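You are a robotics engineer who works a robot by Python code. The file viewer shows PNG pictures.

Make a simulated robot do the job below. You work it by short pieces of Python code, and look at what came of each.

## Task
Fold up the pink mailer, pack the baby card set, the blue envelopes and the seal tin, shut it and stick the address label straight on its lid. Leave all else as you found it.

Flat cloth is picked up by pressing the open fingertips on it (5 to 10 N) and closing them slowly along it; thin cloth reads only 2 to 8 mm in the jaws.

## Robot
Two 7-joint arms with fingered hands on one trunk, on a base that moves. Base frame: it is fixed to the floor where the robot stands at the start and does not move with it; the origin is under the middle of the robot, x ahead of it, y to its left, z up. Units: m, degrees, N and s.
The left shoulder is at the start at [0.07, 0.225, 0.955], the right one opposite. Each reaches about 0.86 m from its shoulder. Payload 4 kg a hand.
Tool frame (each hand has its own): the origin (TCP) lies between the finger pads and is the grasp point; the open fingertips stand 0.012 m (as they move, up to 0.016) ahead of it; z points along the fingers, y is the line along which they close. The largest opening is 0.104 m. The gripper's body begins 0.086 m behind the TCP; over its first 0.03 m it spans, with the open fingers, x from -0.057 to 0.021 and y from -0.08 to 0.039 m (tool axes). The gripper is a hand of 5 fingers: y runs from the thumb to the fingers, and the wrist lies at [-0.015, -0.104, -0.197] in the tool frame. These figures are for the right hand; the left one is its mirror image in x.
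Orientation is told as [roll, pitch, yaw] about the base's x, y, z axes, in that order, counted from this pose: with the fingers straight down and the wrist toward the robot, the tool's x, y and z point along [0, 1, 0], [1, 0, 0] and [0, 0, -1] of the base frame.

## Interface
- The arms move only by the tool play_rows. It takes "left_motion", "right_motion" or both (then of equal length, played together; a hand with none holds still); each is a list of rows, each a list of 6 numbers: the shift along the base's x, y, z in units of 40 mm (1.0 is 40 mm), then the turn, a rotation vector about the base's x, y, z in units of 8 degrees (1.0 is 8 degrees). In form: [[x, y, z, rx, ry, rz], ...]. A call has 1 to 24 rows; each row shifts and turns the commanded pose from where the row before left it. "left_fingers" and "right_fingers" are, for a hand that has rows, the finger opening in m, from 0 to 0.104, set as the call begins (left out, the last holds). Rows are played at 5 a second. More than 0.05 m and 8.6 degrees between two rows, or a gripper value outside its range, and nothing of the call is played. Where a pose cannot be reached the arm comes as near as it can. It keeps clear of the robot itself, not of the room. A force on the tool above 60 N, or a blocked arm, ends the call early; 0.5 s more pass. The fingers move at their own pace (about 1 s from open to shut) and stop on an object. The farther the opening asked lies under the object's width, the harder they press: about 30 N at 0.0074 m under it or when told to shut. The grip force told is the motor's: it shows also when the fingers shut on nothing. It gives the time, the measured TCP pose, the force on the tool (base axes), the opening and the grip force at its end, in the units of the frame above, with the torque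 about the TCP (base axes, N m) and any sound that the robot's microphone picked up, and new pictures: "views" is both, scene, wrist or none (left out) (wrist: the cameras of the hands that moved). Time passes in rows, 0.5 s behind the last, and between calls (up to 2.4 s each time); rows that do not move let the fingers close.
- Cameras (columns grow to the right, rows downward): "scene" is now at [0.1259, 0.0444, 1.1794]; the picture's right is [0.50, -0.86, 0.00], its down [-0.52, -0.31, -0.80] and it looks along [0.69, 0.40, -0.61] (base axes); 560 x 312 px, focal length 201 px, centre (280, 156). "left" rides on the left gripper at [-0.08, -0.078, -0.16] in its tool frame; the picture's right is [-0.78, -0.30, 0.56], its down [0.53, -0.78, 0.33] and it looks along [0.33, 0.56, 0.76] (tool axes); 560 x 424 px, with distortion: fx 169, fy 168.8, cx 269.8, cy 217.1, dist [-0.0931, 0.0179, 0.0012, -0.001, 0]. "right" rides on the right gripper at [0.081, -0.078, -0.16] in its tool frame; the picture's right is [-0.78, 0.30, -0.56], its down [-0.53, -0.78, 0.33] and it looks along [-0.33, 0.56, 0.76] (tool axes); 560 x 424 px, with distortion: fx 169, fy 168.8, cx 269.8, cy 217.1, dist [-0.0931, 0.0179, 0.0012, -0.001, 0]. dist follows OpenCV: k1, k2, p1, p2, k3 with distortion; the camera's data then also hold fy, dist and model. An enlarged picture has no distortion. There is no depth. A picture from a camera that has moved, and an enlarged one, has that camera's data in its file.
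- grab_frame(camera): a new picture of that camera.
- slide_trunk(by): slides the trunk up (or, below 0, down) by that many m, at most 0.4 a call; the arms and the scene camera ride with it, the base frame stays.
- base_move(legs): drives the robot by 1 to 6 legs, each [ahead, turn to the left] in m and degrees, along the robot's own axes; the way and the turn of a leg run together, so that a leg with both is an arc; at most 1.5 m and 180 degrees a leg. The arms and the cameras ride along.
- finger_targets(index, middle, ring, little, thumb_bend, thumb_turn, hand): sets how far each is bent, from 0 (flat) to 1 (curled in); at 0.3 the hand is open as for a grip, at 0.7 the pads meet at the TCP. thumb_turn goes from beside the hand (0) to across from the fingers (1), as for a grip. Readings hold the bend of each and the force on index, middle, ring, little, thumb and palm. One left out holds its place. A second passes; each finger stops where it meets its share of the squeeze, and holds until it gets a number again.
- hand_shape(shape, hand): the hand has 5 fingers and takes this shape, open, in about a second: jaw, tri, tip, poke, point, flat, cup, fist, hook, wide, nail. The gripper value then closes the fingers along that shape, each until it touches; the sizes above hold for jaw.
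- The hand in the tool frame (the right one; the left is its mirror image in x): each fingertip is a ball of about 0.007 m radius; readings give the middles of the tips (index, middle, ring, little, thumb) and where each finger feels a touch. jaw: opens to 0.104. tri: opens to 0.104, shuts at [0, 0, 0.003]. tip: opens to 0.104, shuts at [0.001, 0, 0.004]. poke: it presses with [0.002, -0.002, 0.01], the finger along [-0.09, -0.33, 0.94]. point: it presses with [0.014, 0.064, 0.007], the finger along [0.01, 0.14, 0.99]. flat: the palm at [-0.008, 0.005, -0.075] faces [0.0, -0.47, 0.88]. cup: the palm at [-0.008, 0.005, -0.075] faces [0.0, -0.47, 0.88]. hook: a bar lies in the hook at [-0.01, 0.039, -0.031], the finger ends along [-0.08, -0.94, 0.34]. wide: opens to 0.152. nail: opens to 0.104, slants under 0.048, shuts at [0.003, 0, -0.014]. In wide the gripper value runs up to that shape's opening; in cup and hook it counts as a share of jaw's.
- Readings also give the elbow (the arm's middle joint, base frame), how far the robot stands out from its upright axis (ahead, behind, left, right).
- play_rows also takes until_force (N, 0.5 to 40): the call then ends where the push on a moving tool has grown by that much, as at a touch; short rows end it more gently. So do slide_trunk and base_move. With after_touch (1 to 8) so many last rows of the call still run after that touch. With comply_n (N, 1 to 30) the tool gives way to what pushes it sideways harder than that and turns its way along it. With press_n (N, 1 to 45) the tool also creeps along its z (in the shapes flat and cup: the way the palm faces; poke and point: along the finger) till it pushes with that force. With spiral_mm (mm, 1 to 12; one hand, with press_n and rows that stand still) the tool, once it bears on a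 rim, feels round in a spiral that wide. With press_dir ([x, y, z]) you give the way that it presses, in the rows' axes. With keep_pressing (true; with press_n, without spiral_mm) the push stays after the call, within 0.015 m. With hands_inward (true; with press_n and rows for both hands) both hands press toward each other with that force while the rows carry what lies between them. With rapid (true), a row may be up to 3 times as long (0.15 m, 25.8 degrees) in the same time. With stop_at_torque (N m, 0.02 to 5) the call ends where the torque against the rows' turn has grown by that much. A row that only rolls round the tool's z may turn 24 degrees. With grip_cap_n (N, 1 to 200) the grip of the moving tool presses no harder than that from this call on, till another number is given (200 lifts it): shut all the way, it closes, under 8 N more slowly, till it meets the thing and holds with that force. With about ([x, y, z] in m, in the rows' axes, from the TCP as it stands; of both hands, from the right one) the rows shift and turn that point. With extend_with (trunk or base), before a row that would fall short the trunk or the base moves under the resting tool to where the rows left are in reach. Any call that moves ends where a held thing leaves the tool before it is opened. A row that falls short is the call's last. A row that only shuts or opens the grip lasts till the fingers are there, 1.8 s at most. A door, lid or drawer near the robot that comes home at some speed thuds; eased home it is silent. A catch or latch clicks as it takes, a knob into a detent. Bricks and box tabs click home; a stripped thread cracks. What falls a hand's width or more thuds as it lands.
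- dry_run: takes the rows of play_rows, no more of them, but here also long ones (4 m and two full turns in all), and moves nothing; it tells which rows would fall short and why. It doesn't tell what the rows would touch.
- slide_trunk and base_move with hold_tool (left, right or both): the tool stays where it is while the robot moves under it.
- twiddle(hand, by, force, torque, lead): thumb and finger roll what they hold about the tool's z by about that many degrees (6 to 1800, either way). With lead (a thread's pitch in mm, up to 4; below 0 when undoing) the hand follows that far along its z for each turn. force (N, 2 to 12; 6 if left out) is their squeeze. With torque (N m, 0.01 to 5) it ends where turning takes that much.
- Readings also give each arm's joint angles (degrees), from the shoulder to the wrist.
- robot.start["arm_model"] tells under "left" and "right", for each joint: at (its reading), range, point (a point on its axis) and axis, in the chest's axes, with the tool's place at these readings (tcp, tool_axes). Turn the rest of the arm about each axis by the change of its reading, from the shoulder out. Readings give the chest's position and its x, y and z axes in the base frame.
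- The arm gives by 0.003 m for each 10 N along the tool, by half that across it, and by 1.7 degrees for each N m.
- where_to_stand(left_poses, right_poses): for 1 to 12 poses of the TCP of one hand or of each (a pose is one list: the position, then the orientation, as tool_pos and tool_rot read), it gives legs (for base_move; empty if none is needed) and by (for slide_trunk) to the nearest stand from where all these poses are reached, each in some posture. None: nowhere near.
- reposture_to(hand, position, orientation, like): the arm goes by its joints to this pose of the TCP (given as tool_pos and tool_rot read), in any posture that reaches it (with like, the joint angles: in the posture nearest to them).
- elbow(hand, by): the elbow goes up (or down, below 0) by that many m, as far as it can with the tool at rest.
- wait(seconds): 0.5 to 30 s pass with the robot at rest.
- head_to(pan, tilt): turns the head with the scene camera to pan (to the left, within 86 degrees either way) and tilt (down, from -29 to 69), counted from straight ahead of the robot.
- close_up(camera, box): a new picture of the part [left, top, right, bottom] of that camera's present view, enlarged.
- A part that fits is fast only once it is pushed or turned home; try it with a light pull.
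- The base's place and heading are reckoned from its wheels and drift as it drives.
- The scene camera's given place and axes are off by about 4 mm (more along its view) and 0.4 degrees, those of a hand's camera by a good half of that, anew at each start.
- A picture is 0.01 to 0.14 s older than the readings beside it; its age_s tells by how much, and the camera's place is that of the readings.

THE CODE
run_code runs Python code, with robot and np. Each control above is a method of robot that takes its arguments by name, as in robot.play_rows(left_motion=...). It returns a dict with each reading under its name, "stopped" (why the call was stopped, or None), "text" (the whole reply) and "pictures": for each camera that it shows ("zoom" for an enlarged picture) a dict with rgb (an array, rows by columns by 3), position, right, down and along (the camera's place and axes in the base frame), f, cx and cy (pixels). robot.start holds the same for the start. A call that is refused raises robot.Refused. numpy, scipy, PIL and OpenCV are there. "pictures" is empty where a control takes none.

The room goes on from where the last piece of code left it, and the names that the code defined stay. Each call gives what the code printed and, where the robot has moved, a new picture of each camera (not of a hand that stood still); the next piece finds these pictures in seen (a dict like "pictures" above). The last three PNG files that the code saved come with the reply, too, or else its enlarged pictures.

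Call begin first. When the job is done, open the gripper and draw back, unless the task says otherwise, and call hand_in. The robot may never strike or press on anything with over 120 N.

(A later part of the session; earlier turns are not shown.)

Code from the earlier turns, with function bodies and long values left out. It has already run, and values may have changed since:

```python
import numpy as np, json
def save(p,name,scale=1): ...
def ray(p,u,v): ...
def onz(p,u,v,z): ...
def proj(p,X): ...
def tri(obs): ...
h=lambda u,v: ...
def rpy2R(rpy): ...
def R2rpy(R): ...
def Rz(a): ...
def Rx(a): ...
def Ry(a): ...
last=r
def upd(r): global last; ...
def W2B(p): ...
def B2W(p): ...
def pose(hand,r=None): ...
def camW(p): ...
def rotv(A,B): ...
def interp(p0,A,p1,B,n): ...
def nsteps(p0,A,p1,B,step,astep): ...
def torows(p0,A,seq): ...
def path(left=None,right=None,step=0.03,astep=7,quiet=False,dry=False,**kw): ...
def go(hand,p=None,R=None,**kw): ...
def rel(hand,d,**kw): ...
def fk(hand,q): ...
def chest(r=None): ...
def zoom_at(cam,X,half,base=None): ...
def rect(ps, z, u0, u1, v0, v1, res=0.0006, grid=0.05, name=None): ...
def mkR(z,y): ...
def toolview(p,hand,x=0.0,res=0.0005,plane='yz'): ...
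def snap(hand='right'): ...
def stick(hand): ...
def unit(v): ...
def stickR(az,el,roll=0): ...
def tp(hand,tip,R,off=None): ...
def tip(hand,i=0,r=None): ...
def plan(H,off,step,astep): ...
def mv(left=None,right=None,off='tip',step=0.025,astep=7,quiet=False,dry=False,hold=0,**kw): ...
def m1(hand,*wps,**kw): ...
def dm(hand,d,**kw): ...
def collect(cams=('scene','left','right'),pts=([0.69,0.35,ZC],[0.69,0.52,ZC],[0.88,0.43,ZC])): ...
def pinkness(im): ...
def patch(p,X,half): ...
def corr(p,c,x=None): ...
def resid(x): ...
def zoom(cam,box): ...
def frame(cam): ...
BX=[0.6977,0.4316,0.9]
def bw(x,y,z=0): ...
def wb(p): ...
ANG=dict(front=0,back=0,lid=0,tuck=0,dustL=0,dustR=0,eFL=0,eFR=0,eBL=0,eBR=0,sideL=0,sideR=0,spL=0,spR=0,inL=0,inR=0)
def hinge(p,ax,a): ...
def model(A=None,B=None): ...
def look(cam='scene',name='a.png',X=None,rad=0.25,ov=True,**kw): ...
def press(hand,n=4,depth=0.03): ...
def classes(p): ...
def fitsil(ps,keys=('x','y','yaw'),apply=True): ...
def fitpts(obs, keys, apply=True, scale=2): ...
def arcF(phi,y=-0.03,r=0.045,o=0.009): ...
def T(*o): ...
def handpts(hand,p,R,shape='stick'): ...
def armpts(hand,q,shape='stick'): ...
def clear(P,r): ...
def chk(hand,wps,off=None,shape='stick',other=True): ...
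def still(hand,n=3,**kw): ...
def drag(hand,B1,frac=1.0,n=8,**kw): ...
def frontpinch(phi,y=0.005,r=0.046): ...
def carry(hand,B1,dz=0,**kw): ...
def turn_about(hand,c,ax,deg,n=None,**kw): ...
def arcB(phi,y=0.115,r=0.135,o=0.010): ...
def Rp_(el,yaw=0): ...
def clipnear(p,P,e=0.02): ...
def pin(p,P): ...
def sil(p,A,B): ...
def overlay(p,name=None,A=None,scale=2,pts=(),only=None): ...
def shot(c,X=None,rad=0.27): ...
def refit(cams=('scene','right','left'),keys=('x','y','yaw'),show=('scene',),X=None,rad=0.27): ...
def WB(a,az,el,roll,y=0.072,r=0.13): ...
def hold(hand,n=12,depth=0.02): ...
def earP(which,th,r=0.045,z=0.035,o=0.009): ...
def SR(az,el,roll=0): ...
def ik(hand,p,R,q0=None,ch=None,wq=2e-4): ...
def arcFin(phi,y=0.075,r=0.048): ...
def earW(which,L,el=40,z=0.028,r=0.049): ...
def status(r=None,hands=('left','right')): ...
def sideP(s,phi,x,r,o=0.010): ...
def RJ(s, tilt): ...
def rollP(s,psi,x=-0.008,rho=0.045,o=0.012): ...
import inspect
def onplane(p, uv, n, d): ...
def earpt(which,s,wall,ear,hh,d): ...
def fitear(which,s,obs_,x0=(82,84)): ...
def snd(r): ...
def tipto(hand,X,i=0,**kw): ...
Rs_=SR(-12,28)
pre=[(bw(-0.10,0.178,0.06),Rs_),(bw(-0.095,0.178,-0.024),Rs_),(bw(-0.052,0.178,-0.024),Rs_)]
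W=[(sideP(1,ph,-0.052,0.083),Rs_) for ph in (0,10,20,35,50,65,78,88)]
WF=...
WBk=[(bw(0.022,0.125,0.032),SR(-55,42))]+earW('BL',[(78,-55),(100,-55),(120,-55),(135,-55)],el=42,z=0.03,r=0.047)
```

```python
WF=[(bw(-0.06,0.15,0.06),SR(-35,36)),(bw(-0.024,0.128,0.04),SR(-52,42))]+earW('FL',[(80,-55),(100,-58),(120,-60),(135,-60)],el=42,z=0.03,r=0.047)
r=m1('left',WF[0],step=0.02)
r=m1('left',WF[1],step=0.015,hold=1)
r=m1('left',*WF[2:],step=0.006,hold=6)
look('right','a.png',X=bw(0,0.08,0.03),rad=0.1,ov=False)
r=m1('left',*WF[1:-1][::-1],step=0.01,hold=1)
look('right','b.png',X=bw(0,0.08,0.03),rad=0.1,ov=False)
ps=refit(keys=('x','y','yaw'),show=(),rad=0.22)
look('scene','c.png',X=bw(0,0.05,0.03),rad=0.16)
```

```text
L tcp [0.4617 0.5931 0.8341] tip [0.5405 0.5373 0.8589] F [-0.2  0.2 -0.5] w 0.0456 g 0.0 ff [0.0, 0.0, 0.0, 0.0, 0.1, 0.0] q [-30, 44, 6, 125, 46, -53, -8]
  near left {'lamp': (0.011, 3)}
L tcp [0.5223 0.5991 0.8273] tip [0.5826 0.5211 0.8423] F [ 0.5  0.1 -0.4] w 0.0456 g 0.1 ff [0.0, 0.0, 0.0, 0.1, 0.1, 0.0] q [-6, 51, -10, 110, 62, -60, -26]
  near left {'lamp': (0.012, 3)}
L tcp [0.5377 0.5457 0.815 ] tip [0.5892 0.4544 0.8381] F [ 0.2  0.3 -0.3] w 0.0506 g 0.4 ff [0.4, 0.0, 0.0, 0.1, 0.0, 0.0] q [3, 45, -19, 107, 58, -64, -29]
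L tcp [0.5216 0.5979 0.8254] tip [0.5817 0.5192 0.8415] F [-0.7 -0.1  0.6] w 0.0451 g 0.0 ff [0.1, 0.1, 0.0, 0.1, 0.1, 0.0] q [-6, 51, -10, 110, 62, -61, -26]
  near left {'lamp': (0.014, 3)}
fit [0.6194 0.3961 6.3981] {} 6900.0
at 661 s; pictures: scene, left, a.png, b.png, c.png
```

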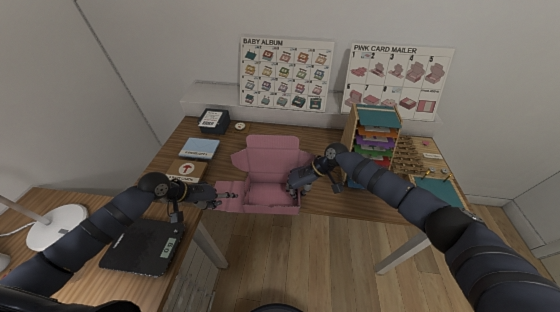

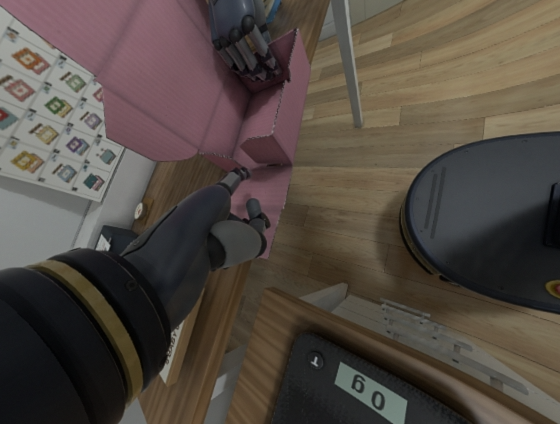

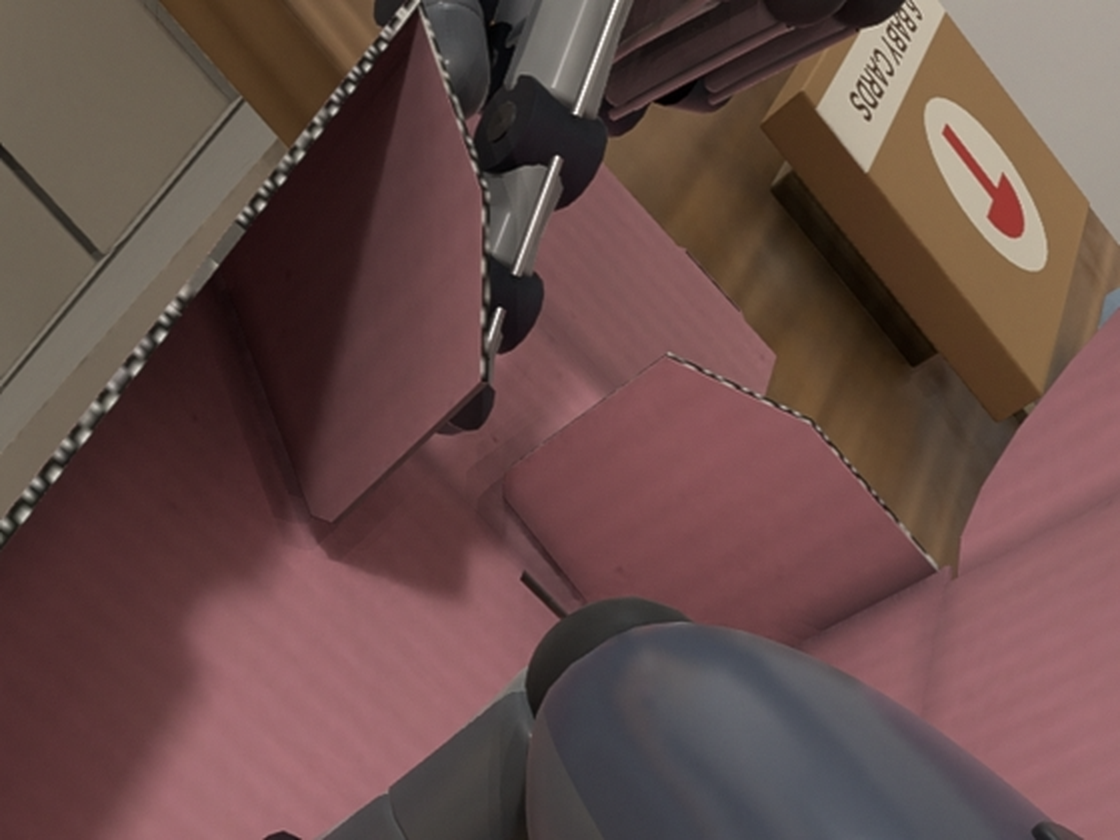

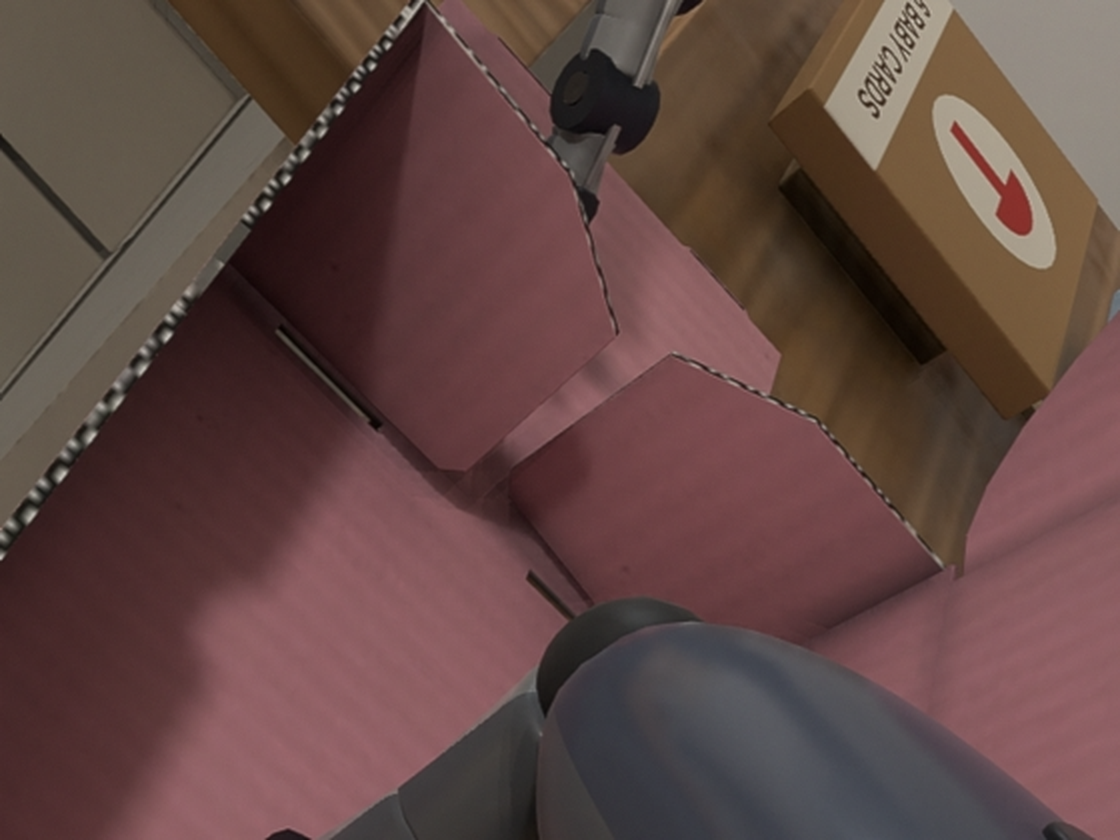

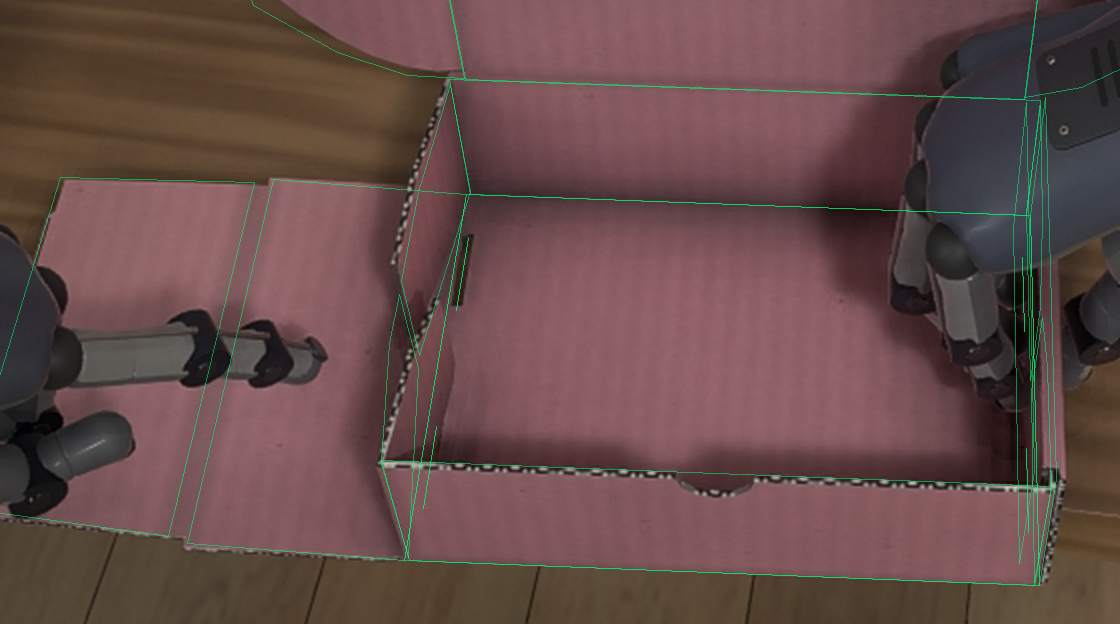

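```python
r=upd(robot.elbow(hand='left',by=-0.08));status(r,['left'])
WBk=[(bw(0.02,0.128,0.036),SR(-48,42))]+earW('BL',[(78,-48),(100,-48),(120,-48),(134,-48)],el=42,z=0.03,r=0.047)
r=m1('left',WBk[0],step=0.012,hold=1)
r=m1('left',*WBk[1:],step=0.006,hold=6)
look('scene','a.png',X=bw(0,0.05,0.03),rad=0.16,ov=False)
r=m1('left',*WBk[:-1][::-1],step=0.01,hold=1)
ANG.update(eFL=92,eBL=90)
look('right','b.png',X=bw(0,0.08,0.03),rad=0.1,ov=False)
look('scene','c.png',X=bw(0,0.05,0.03),rad=0.16)
```

```text
L tcp [0.5211 0.5981 0.8258] tip [0.5817 0.5196 0.8415] F [0.2 0.9 0.2] w 0.0451 g 0.0 ff [0.0, 0.0, 0.1, 0.1, 0.1, 0.0] q [-6, 28, 9, 110, 50, -81, -40]
L tcp [0.56   0.6012 0.823 ] tip [0.6256 0.5269 0.8388] F [-0.   0.7 -1.4] w 0.0451 g 0.0 ff [0.1, 0.0, 0.1, 0.0, 0.1, 0.0] q [0, 27, 6, 104, 47, -80, -38]
L tcp [0.5719 0.5379 0.8145] tip [0.6372 0.4631 0.8316] F [-0.5  0.3 -0.2] w 0.0455 g 0.3 ff [0.6, 0.0, 0.1, 0.0, 0.1, 0.0] q [3, 21, -1, 105, 39, -80, -32]
L tcp [0.5611 0.5999 0.8211] tip [0.6282 0.5233 0.8395] F [-0.2 -0.1 -1. ] w 0.0473 g 0.1 ff [0.0, 0.0, 0.0, 0.0, 0.0, 0.0] q [0, 27, 6, 104, 47, -80, -38]
at 670 s; pictures: scene, left, a.png, b.png, c.png
```

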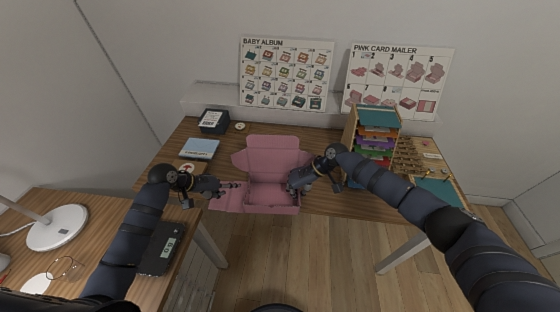

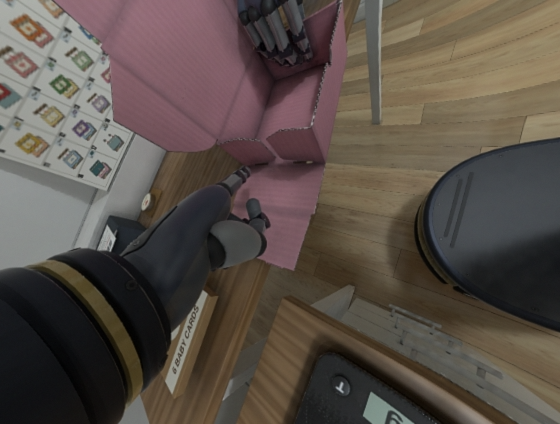

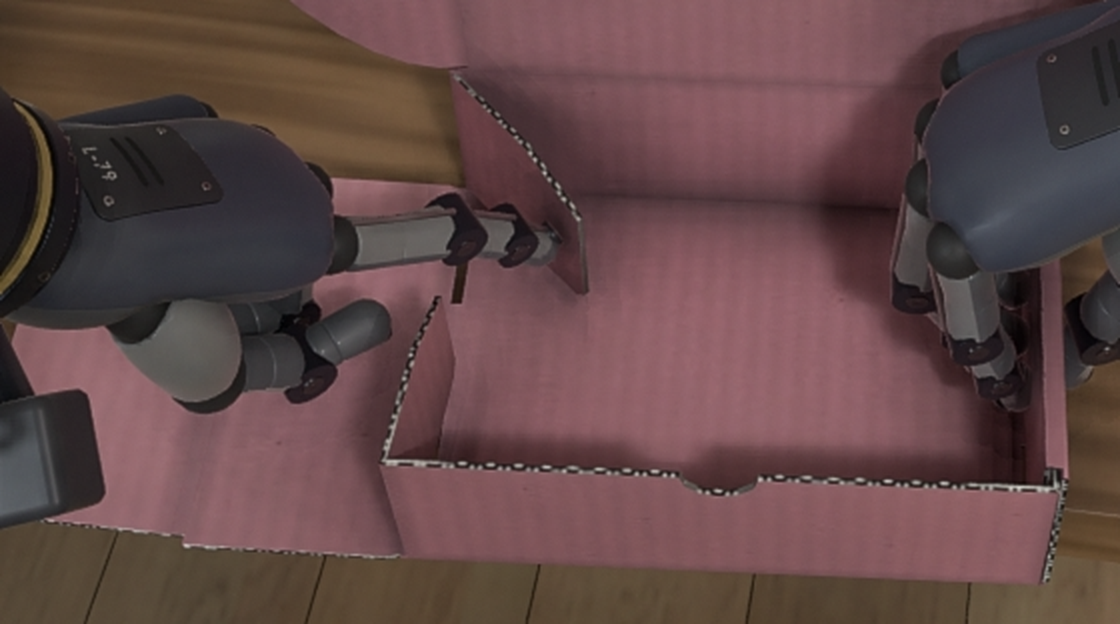

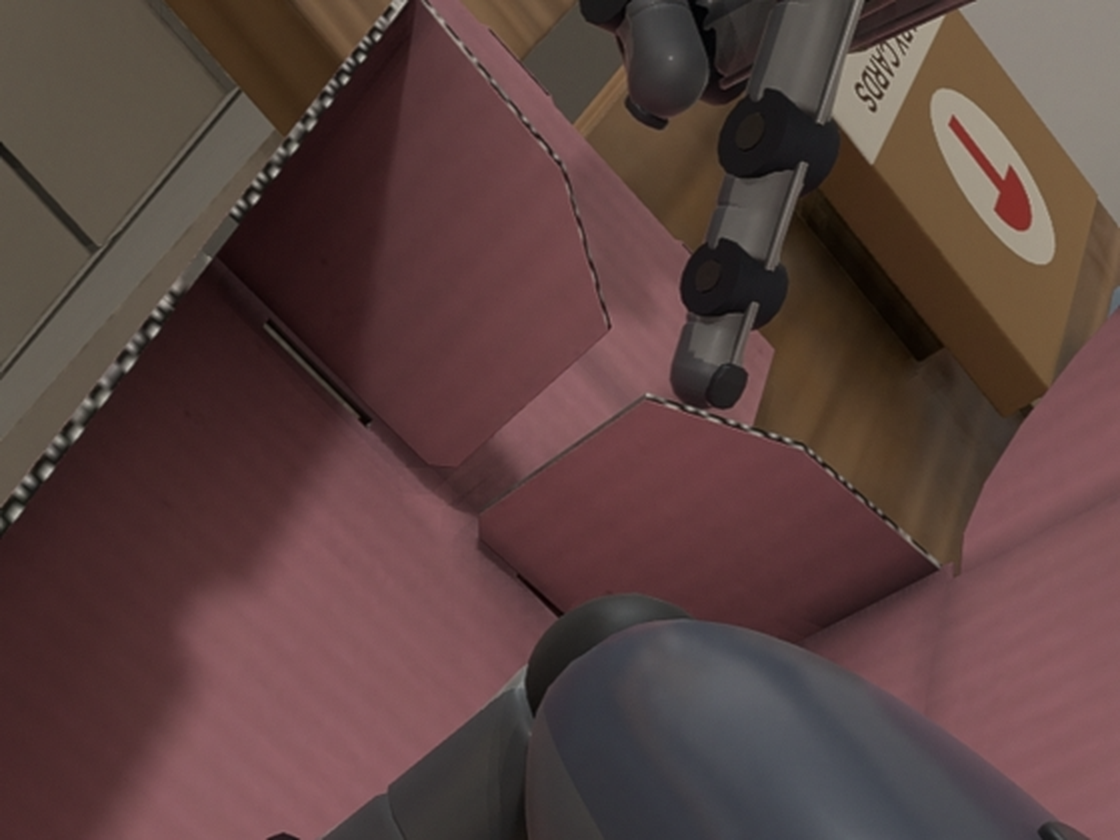

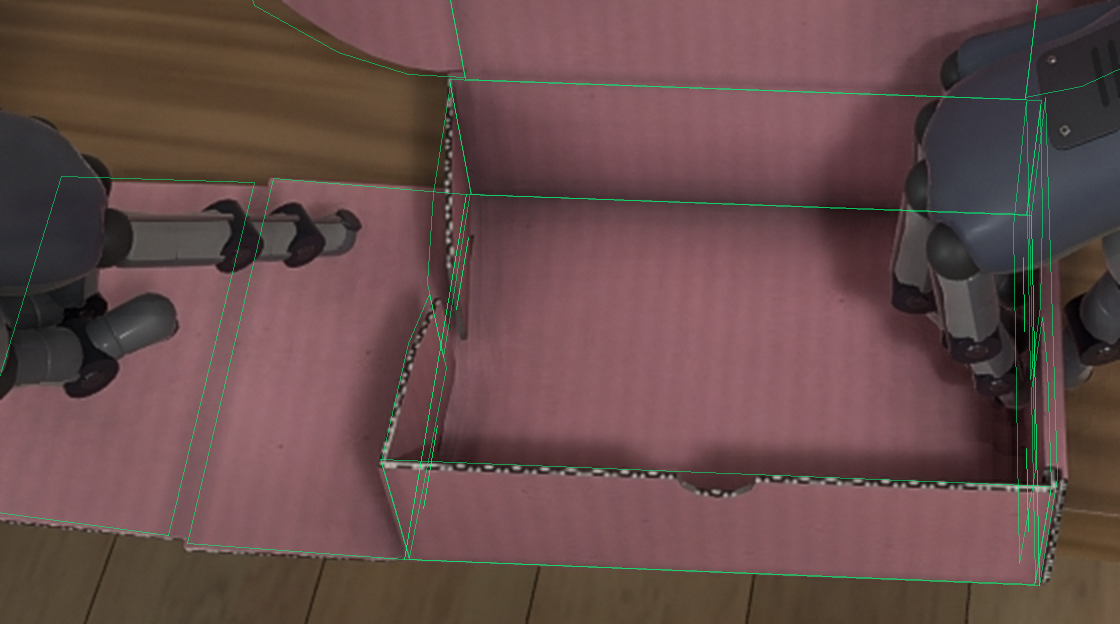

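```python
r=m1('left',(bw(-0.03,0.15,0.06),SR(-35,36)),(bw(-0.10,0.178,0.06),SR(-12,28)),step=0.015)
r=dm('right',[0,0,0.005],step=0.002,hold=1)
print(last["right joints allow a turn about the tool's z of"])
carry('right',[0.648,0.39,8.5],dz=0.0005)
ps=refit(keys=('x','y','yaw'),show=('scene',),rad=0.27)
for q_ in [(-0.063,0.178),(-0.054,0.178),(-0.04,0.092),(-0.066,0.0945)]:
    X=bw(*q_,0);print(q_,X.round(4),'over edge by',round(0.5875-0.016*(X[1]-0.43)-X[0],4))
```

```text
L tcp [0.4114 0.5823 0.8226] tip [0.5039 0.5616 0.8643] F [ 0.  -0.7 -0.2] w 0.0473 g 0.1 ff [0.0, 0.0, 0.1, 0.0, 0.0, 0.0] q [-43, 10, 15, 134, 25, -48, -10]
R tcp [0.6216 0.3022 0.8299] tip [0.6136 0.3058 0.8258] F [0.5 0.4 1. ] w 0.0002 g 21.7 ff [14.7, 1.5, 3.6, 0.6, 20.1, 0.0] q [56, 15, -74, 64, 93, -64, -68]
[170.0, -50.0]
R tcp [0.6529 0.2962 0.8307] tip [0.6447 0.2995 0.8266] F [-0.1 -0.1  0.2] w 0.0002 g 21.8 ff [14.5, 1.2, 4.2, 0.3, 20.3, 0.1] q [59, 10, -72, 52, 96, -69, -78]
fit [ 0.6458  0.3899 10.2747] {} 8378.0
(-0.063, 0.178) [0.5521 0.5538 0.8015] over edge by 0.0334
(-0.054, 0.178) [0.561  0.5554 0.8015] over edge by 0.0245
(-0.04, 0.092) [0.5901 0.4732 0.8015] over edge by -0.0033
(-0.066, 0.0945) [0.564  0.4711 0.8015] over edge by 0.0228
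at 675 s; pictures: scene, right, left, a.png
```

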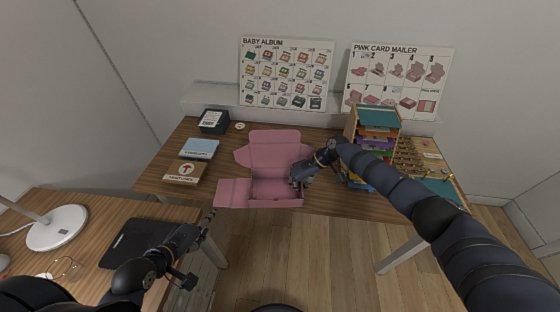

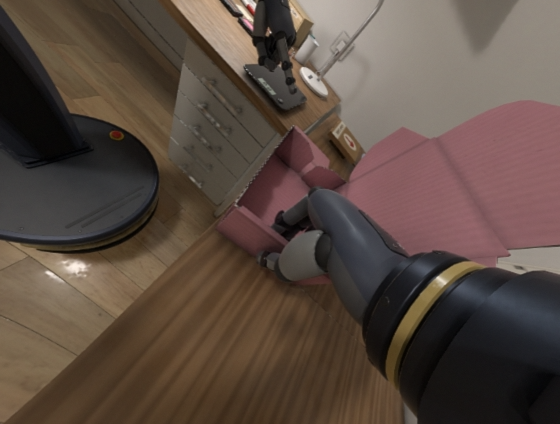

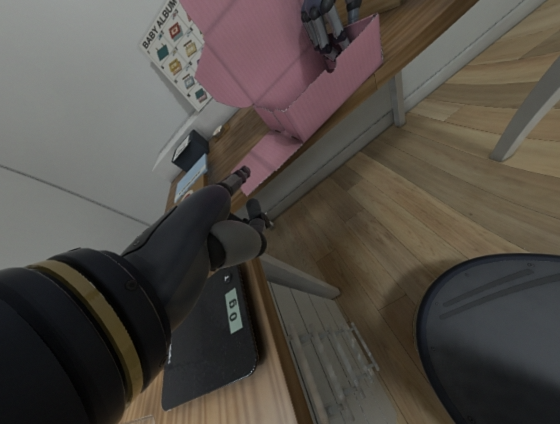

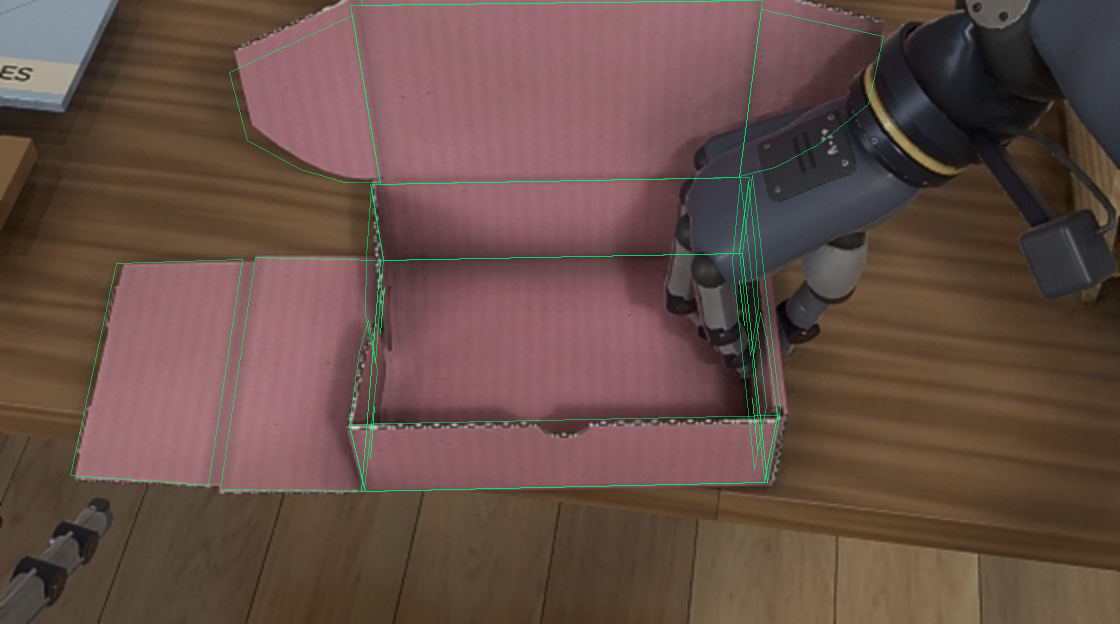

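```python
r=still('right',5,right_fingers=0.03)
r=dm('right',[0,0,0.065],step=0.012)
ps=refit(keys=('x','y','yaw'),show=(),rad=0.27)
Rr=Rp_(80,BX[2]+11)
pf=bw(-0.0665,-0.03,0.038)
chk('right',[(pf+[0,0,0.06],Rr),(pf,Rr)],off=np.zeros(3),shape='x')
r=m1('right',(pf+[0,0,0.06],Rr),off='tcp',step=0.015,hold=1,right_fingers=0.04)
r=m1('right',(pf,Rr),off='tcp',step=0.008,hold=1)
print([wb(tip('right',i)).round(4) for i in range(5)])
look('scene','a.png',X=bw(-0.03,0,0.03),rad=0.2)
```

```text
R tcp [0.653  0.296  0.8306] tip [0.6422 0.3153 0.8265] F [-0.   0.  -0.2] w 0.0309 g 0.1 ff [0.0, 0.0, 0.0, 0.0, 0.0, 0.1] q [59, 10, -72, 52, 96, -69, -78]
R tcp [0.6542 0.2972 0.8961] tip [0.6434 0.3164 0.892 ] F [ 0.7 -0.5 -0.2] w 0.0309 g 0.1 ff [0.0, 0.0, 0.0, 0.0, 0.1, 0.1] q [64, 14, -72, 61, 97, -72, -70]
fit [ 0.6457  0.3884 10.3584] {} 5315.0
[0.586 0.347 0.9  ] [35, 15, -64, 109, 4, -76, 48] err 0.000 0.0 {} other 0.161
[0.586 0.347 0.84 ] [31, 15, -67, 101, -1, -67, 51] err 0.000 0.0 {} other 0.149
R tcp [0.5876 0.3474 0.8997] tip [0.6117 0.3624 0.9006] F [ 0.1  0.3 -0.3] w 0.0396 g 0.0 ff [0.0, 0.0, 0.0, 0.0, 0.1, 0.0] q [40, 17, -70, 108, 6, -75, 54]
R tcp [0.5856 0.3467 0.8385] tip [0.6095 0.362  0.8392] F [-0.   0.4  0.3] w 0.0396 g 0.1 ff [0.0, 0.0, 0.0, 0.0, 0.0, 0.1] q [36, 17, -73, 101, 2, -66, 56]
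[array([-0.0403, -0.0195,  0.0377]), array([-0.0372, -0.0356,  0.0373]), array([-0.0353, -0.0524,  0.0413]), array([-0.0327, -0.0654,  0.053 ]), array([-0.0919, -0.0358,  0.0289])]
at 684 s; pictures: scene, right, a.png
```

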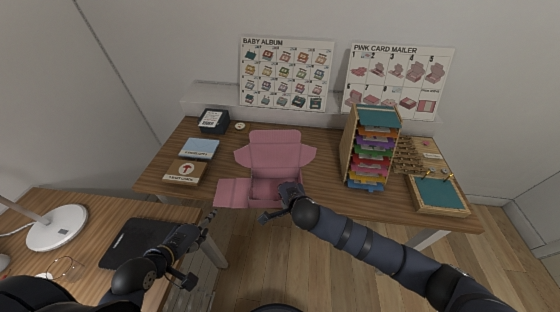

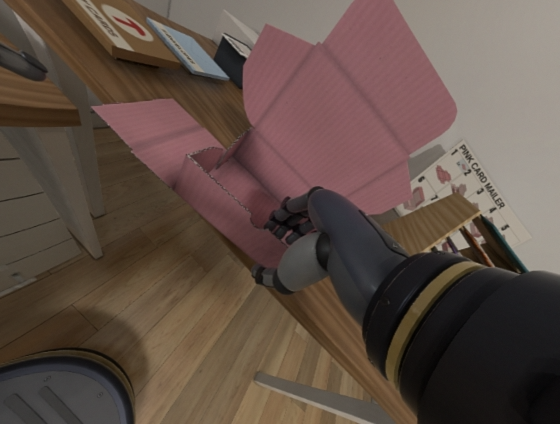

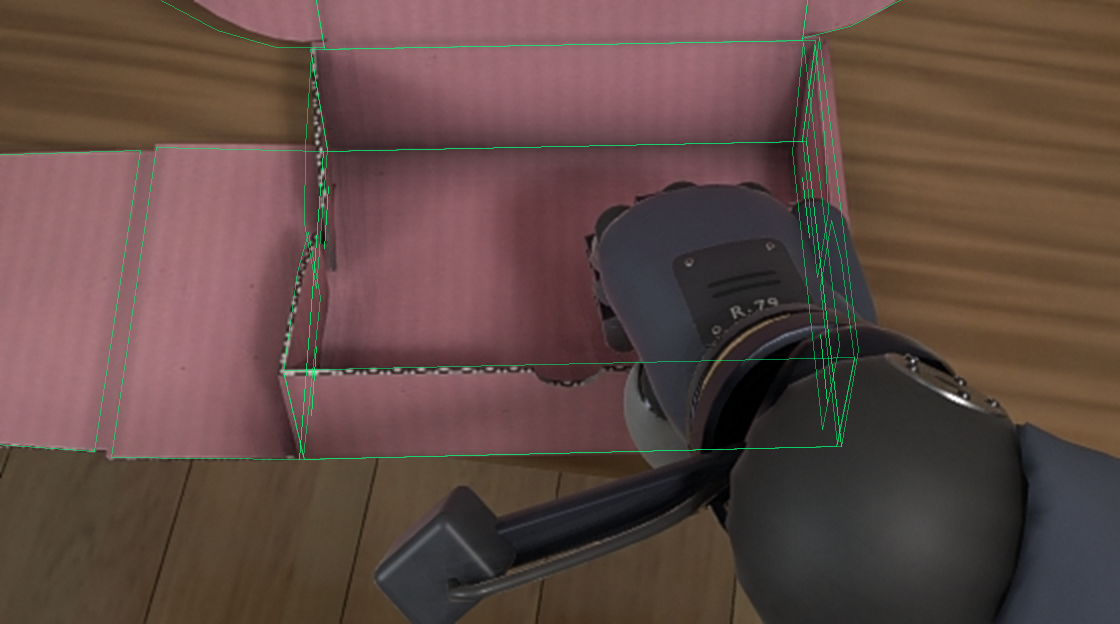

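```python
r=still('right',8,right_fingers=0.0,grip_cap_n=25)
ps=refit(keys=('x','y','yaw'),show=(),rad=0.27)
carry('right',[BX[0]+0.007,BX[1],BX[2]],dz=0.0)
r=hold('right',9)
ps=refit(keys=('x','y','yaw'),show=('scene',),rad=0.27)
for q_ in [(-0.063,0.178),(-0.054,0.178),(-0.04,0.092),(-0.066,-0.03)]:
    X=bw(*q_,0);print(q_,X.round(4),'over edge by',round(0.5875-0.016*(X[1]-0.43)-X[0],4))
Rs_=SR(-16,28)
pre=[(bw(-0.10,0.178,0.05),Rs_),(bw(-0.095,0.178,-0.022),Rs_),(bw(-0.055,0.178,-0.022),Rs_)]
W=[(sideP(1,ph,-0.054,0.083),Rs_) for ph in (0,10,20,35,50,65,78,88)]
chk('left',pre+W)
```

```text
R tcp [0.5857 0.3467 0.8387] tip [0.5923 0.3532 0.8366] F [-0.  0.  0.] w 0.0 g 24.7 ff [14.4, 7.8, 0.4, 0.1, 22.7, 0.0] q [36, 17, -73, 101, 2, -66, 56]
fit [0.6576 0.3771 0.4823] {} 5385.0
R tcp [0.5908 0.3473 0.839 ] tip [0.5974 0.3539 0.8369] F [-0.   0.2  0.2] w 0.0 g 24.8 ff [13.5, 8.5, 0.6, 0.0, 22.6, 0.0] q [36, 17, -72, 100, 2, -66, 55]
R tcp [0.5923 0.3456 0.8373] tip [0.5989 0.3521 0.8352] F [ 0.5 -0.3 -0.1] w 0.0 g 24.9 ff [14.4, 8.2, 0.8, 0.0, 23.3, 0.1] q [36, 17, -72, 100, 2, -66, 55]
  >> stopped in row 3 (right hand): the force on the tool changed by as much as was asked; the commanded pose now lies on the row's line, as far along as the tool got ["stopped in row 3 (right hand): the force on the tool changed by as much as was asked; the commanded pose now lies on the row's line, as far along as the tool got"]
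R tcp [0.5937 0.348  0.8364] tip [0.5979 0.361  0.834 ] F [-1.2 -0.6  7.8] w 0.0 g 25.2 ff [25.2, 5.6, 1.5, 0.0, 31.3, 0.1] q [36, 17, -72, 100, 2, -65, 55]
fit [0.6596 0.3861 6.7245] {} 5495.0
(-0.063, 0.178) [0.5762 0.5555 0.8015] over edge by 0.0093
(-0.054, 0.178) [0.5851 0.5566 0.8015] over edge by 0.0004
(-0.04, 0.092) [0.6091 0.4728 0.8015] over edge by -0.0223
(-0.066, -0.03) [0.5976 0.3486 0.8015] over edge by -0.0088
[0.539 0.551 0.852] [-35, 14, 12, 128, 26, -50, -11] err 0.000 0.0 {} other 0.134
[0.544 0.552 0.78 ] [-33, 13, 8, 114, 27, -38, -16] err 0.000 0.0 {'table': (0.033, 22), 'desk': (0.037, 29)} other 0.153
[0.584 0.556 0.78 ] [-25, 14, 8, 110, 27, -41, -15] err 0.000 0.0 {'table': (-0.007, 22), 'desk': (0.033, 29)} other 0.135
[0.585 0.556 0.792] [-26, 14, 8, 112, 26, -43, -14] err 0.000 0.0 {'table': (-0.008, 22)} other 0.129
[0.585 0.557 0.806] [-26, 14, 9, 115, 26, -46, -13] err 0.000 0.0 {'table': (-0.002, 22)} other 0.123
[0.585 0.555 0.82 ] [-26, 14, 9, 118, 25, -48, -12] err 0.000 0.0 {'table': (0.013, 22)} other 0.117
[0.586 0.547 0.841] [-25, 14, 9, 122, 24, -52, -11] err 0.000 0.0 {'table': (0.033, 22)} other 0.105
[0.588 0.534 0.859] [-25, 12, 9, 125, 21, -56, -9] err 0.000 0.0 {} other 0.091
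[0.59  0.518 0.872] [-23, 10, 7, 128, 18, -59, -7] err 0.000 0.0 {} other 0.075
[0.592 0.501 0.881] [-22, 8, 5, 129, 15, -62, -6] err 0.000 0.0 {} other 0.061
[0.593 0.486 0.884] [-21, 7, 3, 130, 12, -63, -6] err 0.000 0.0 {} other 0.049
at 691 s; pictures: scene, right, a.png
```

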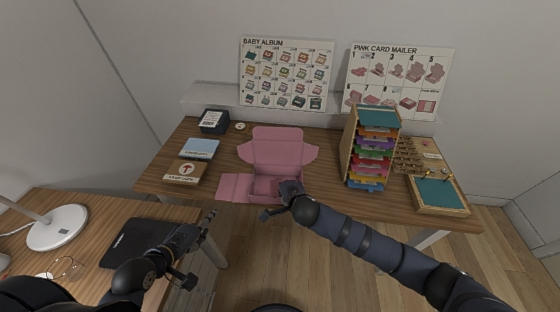

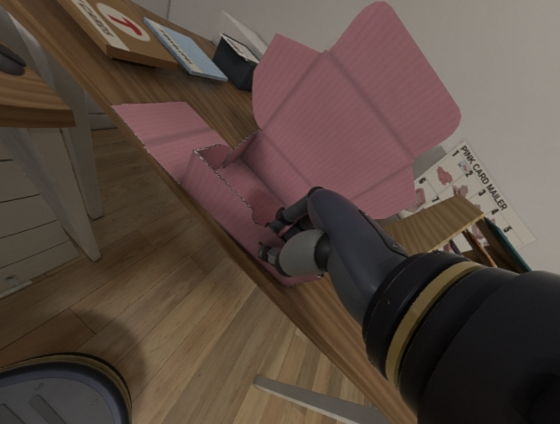

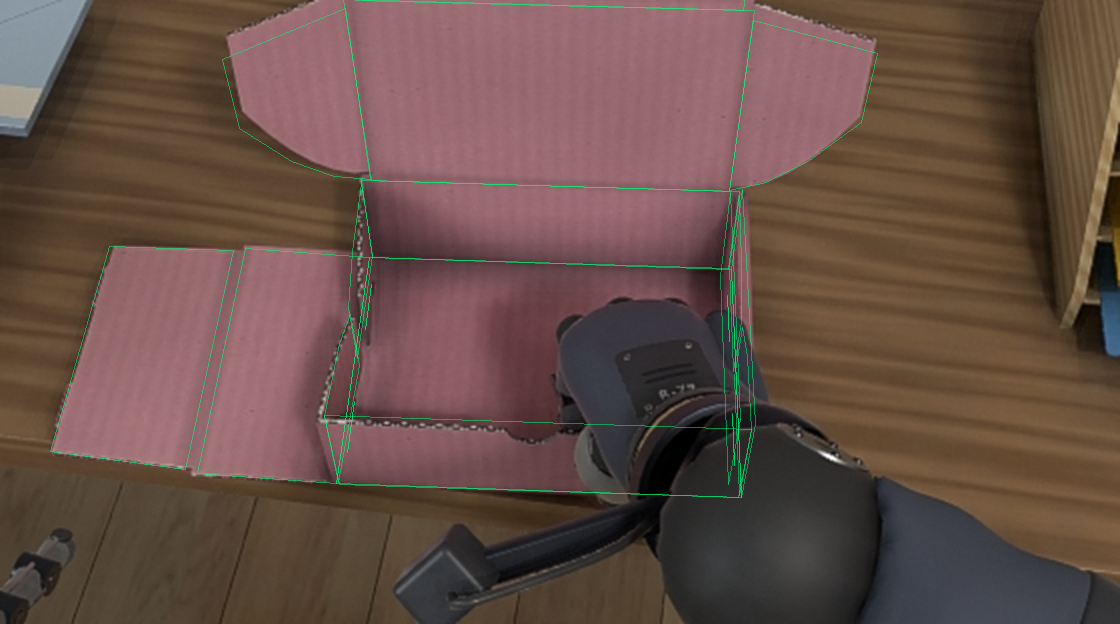

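```python
r=dm('right',[0,0,0.005],step=0.002,hold=1)
p,R=pose('right')
r=m1('right',(p+[-0.002,0,0],Rz(6.5)@R),off='tcp',step=0.004,astep=1.2,hold=2)
r=hold('right',9)
BX[2]+=6;c0=pose('right')[0]-Rz(BX[2])@np.array([-0.0685,-0.03,0.035]);BX[0],BX[1]=c0[0],c0[1]
ps=refit(keys=('x','y','yaw','front'),show=('scene',),rad=0.27)
for q_ in [(-0.063,0.178),(-0.054,0.178),(-0.04,0.092),(-0.066,-0.03)]:
    X=bw(*q_,0);print(q_,X.round(4),'over edge by',round(0.5875-0.016*(X[1]-0.43)-X[0],4))
Rs_=SR(-20,28)
pre=[(bw(-0.10,0.178,0.05),Rs_),(bw(-0.095,0.178,-0.022),Rs_),(bw(-0.055,0.178,-0.022),Rs_)]
W=[(sideP(1,ph,-0.054,0.083),Rs_) for ph in (0,10,20,35,50,65,78,88)]
chk('left',pre+W)
```

```text
R tcp [0.5938 0.3474 0.8368] tip [0.5993 0.3548 0.8351] F [-0.1  0.6  1.3] w 0.0 g 25.2 ff [14.6, 16.6, 1.7, 0.0, 28.2, 0.1] q [36, 17, -72, 100, 2, -65, 55]
R tcp [0.5897 0.347  0.8372] tip [0.5945 0.356  0.8347] F [-0.2 -0.   1. ] w 0.0 g 25.1 ff [11.0, 8.7, 3.1, 0.1, 22.3, 0.1] q [38, 18, -73, 100, 7, -61, 50]
R tcp [0.59   0.3467 0.8372] tip [0.5944 0.3542 0.8343] F [-0.2 -0.9  1. ] w 0.0 g 25.5 ff [12.9, 8.0, 3.1, 0.1, 23.9, 0.0] q [38, 19, -73, 100, 7, -61, 50]
  >> stopped in row 2 (right hand): the force on the tool changed by as much as was asked; the commanded pose now lies on the row's line, as far along as the tool got ["stopped in row 2 (right hand): the force on the tool changed by as much as was asked; the commanded pose now lies on the row's line, as far along as the tool got"]
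R tcp [0.59   0.3473 0.8376] tip [0.594  0.3547 0.8362] F [-1.1 -1.9  7.8] w 0.0 g 24.6 ff [13.5, 8.3, 3.3, 0.0, 25.8, 0.0] q [37, 19, -73, 100, 6, -61, 50]
fit [ 0.6534  0.3911 12.6959] {'front': np.float64(91.8)} 6049.0
(-0.063, 0.178) [0.5528 0.5509 0.8015] over edge by 0.0328
(-0.054, 0.178) [0.5616 0.5529 0.8015] over edge by 0.0239
(-0.04, 0.092) [0.5942 0.472  0.8015] over edge by -0.0073
(-0.066, -0.03) [0.5956 0.3473 0.8015] over edge by -0.0068
[0.517 0.543 0.852] [-39, 10, 12, 131, 23, -48, -11] err 0.000 0.0 {} other 0.145
[0.522 0.544 0.78 ] [-37, 10, 8, 117, 23, -36, -15] err 0.000 0.0 {} other 0.162
[0.561 0.553 0.78 ] [-30, 11, 8, 113, 24, -40, -14] err 0.000 0.0 {'table': (0.016, 22), 'desk': (0.04, 29)} other 0.146
[0.562 0.552 0.792] [-30, 11, 9, 115, 23, -42, -13] err 0.000 0.0 {'table': (0.015, 22)} other 0.140
[0.562 0.553 0.806] [-30, 11, 10, 118, 23, -44, -12] err 0.000 0.0 {'table': (0.016, 22)} other 0.135
[0.562 0.551 0.82 ] [-30, 11, 10, 121, 23, -47, -11] err 0.000 0.0 {'table': (0.023, 22)} other 0.128
[0.564 0.543 0.841] [-30, 10, 10, 125, 21, -51, -10] err 0.000 0.0 {'table': (0.038, 22)} other 0.116
[0.567 0.531 0.859] [-29, 9, 9, 128, 19, -55, -9] err 0.000 0.0 {} other 0.102
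[0.57  0.514 0.872] [-27, 7, 7, 130, 15, -58, -7] err 0.000 0.0 {} other 0.086
[0.574 0.498 0.881] [-26, 5, 5, 132, 12, -61, -7] err 0.000 0.0 {} other 0.071
[0.577 0.484 0.884] [-25, 3, 3, 132, 9, -62, -6] err 0.000 0.0 {} other 0.060
at 697 s; pictures: scene, right, a.png
```

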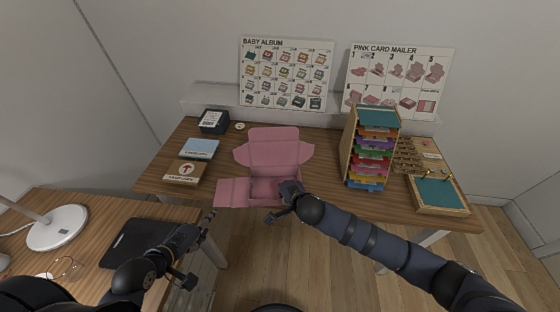

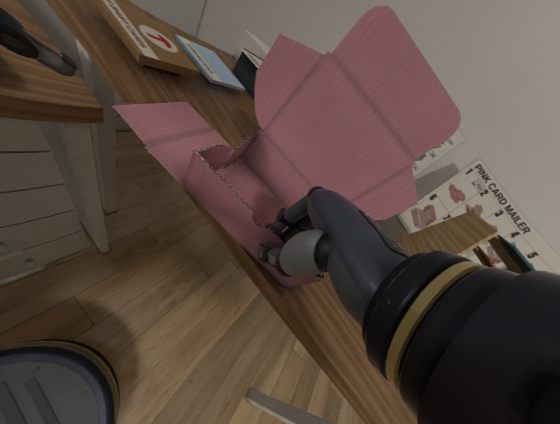

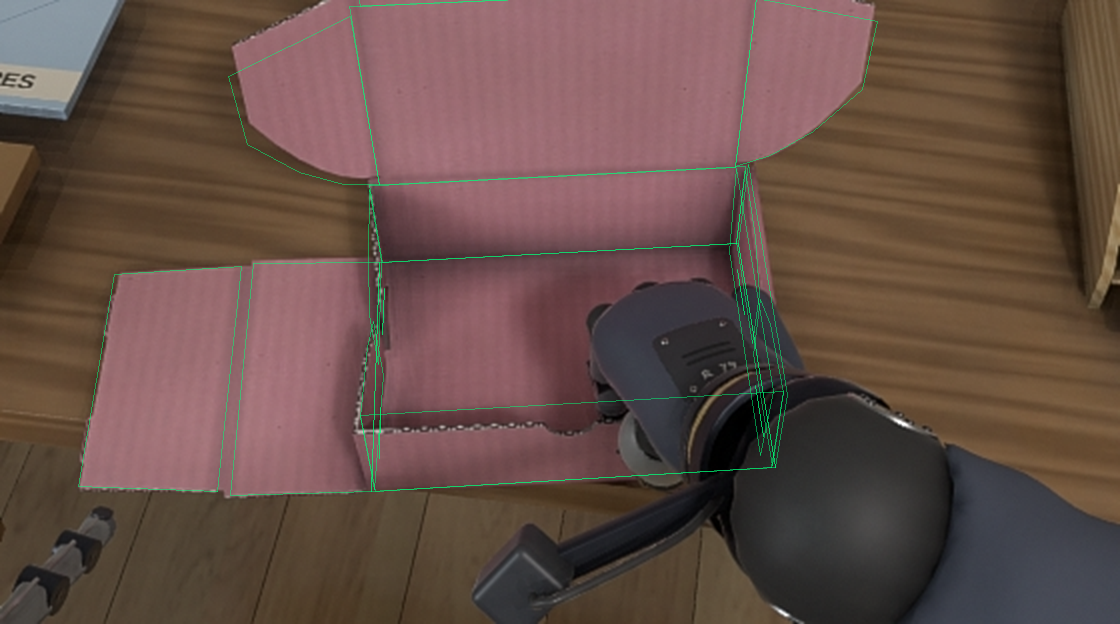

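```python
ANG.update(front=86,dustL=3,back=89)
r=m1('left',*pre,step=0.015,hold=1)
print(wb(tip('left',0)).round(4))
r=m1('left',*W[:3],step=0.006,hold=1);print(wb(tip('left',0)).round(4))
r=m1('left',*W[3:5],step=0.006,hold=1);print(wb(tip('left',0)).round(4))
ANG['sideL']=50
look('scene','a.png',X=bw(0,0.08,0.04),rad=0.2)
look('left','b.png',X=bw(-0.03,0.11,0.04),rad=0.1,ov=False)
```

```text
L tcp [0.4698 0.5757 0.7391] tip [0.5611 0.5514 0.7815] F [-0.3  0.8 -0.7] w 0.0473 g 0.0 ff [0.0, 0.0, 0.0, 0.1, 0.1, 0.1] q [-30, 14, 6, 113, 22, -38, -10]
[-0.0548  0.1767 -0.02  ]
L tcp [0.4736 0.5749 0.782 ] tip [0.5612 0.5541 0.8189] F [-0.7 -0.  -0.6] w 0.0437 g 0.7 ff [0.9, 0.0, 0.1, 0.0, 0.0, 0.1] q [-30, 14, 8, 121, 21, -46, -7]
[-0.0541  0.1793  0.0174]
L tcp [0.4783 0.5548 0.8194] tip [0.5646 0.5374 0.8554] F [-0.3  0.1 -0.9] w 0.0428 g 0.5 ff [0.6, 0.0, 0.1, 0.0, 0.0, 0.0] q [-29, 12, 7, 128, 18, -53, -5]
[-0.0545  0.1622  0.0539]
at 705 s; pictures: scene, left, a.png, b.png
```

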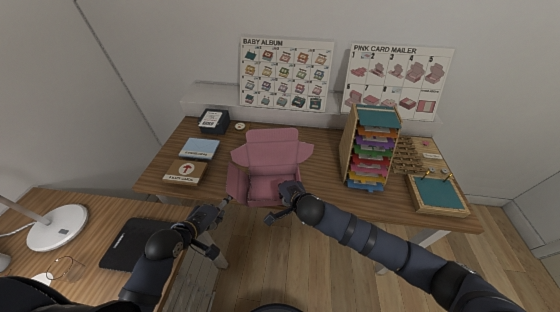

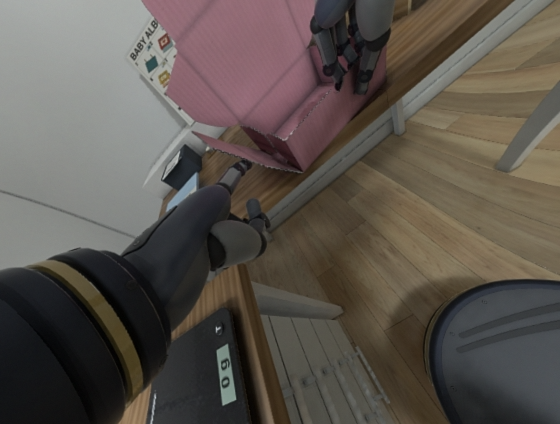

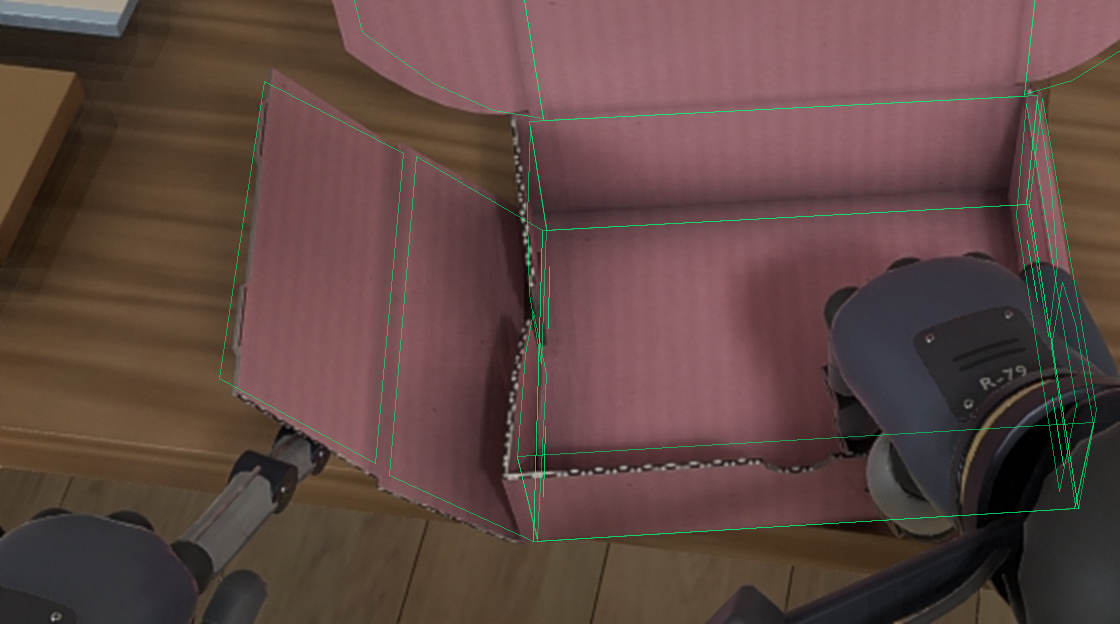

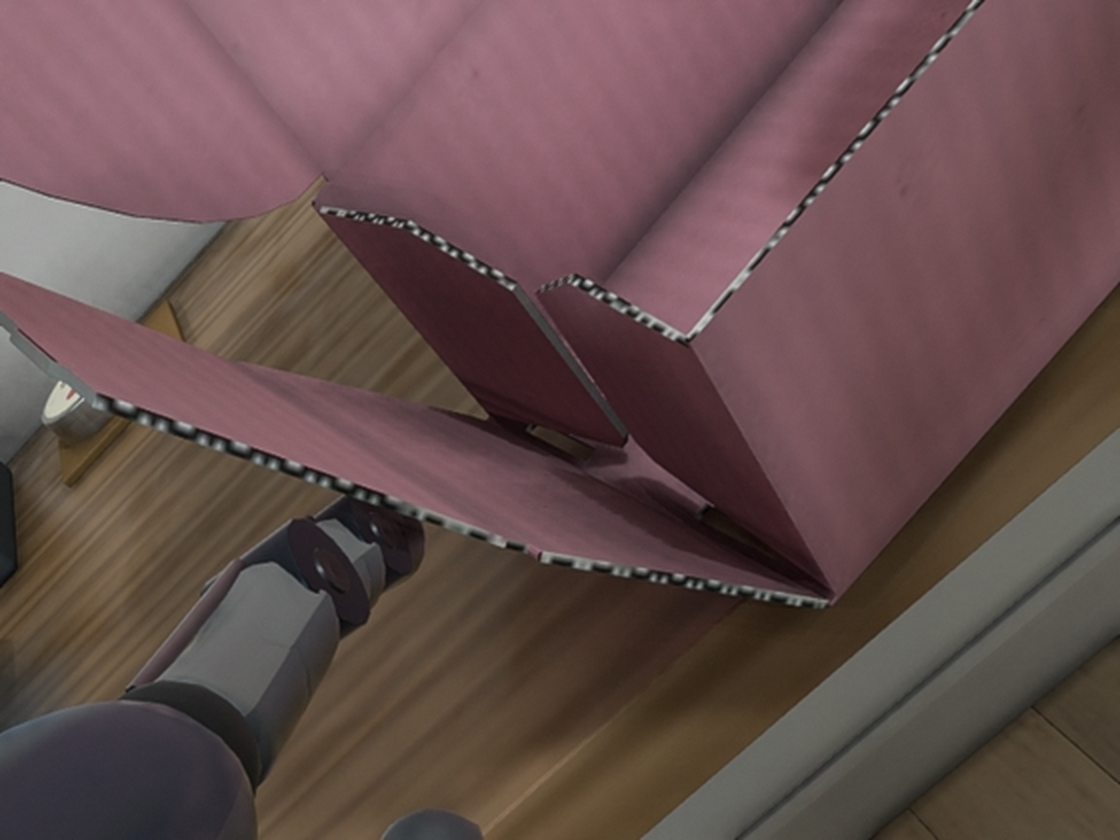

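```python
r=m1('left',*W[5:],(sideP(1,94,-0.054,0.083),Rs_),step=0.006,hold=8);print(wb(tip('left',0)).round(4))
ANG['sideL']=88
ps=refit(keys=('x','y','yaw','sideL'),show=('scene',),rad=0.22)
look('left','b.png',X=bw(-0.03,0.10,0.05),rad=0.1,ov=False)
```

```text
L tcp [0.4901 0.4989 0.8462] tip [0.5841 0.4772 0.893 ] F [-0.9  3.5 -1.1] w 0.0502 g 1.2 ff [2.7, 0.0, 0.1, 0.0, 0.0, 0.0] q [-24, 12, -4, 132, 5, -62, 7]
[-0.0486  0.0993  0.0915]
fit [0.6599 0.3864 7.3368] {'sideL': np.float64(89.2)} 13617.0
at 710 s; pictures: scene, left, a.png, b.png
```

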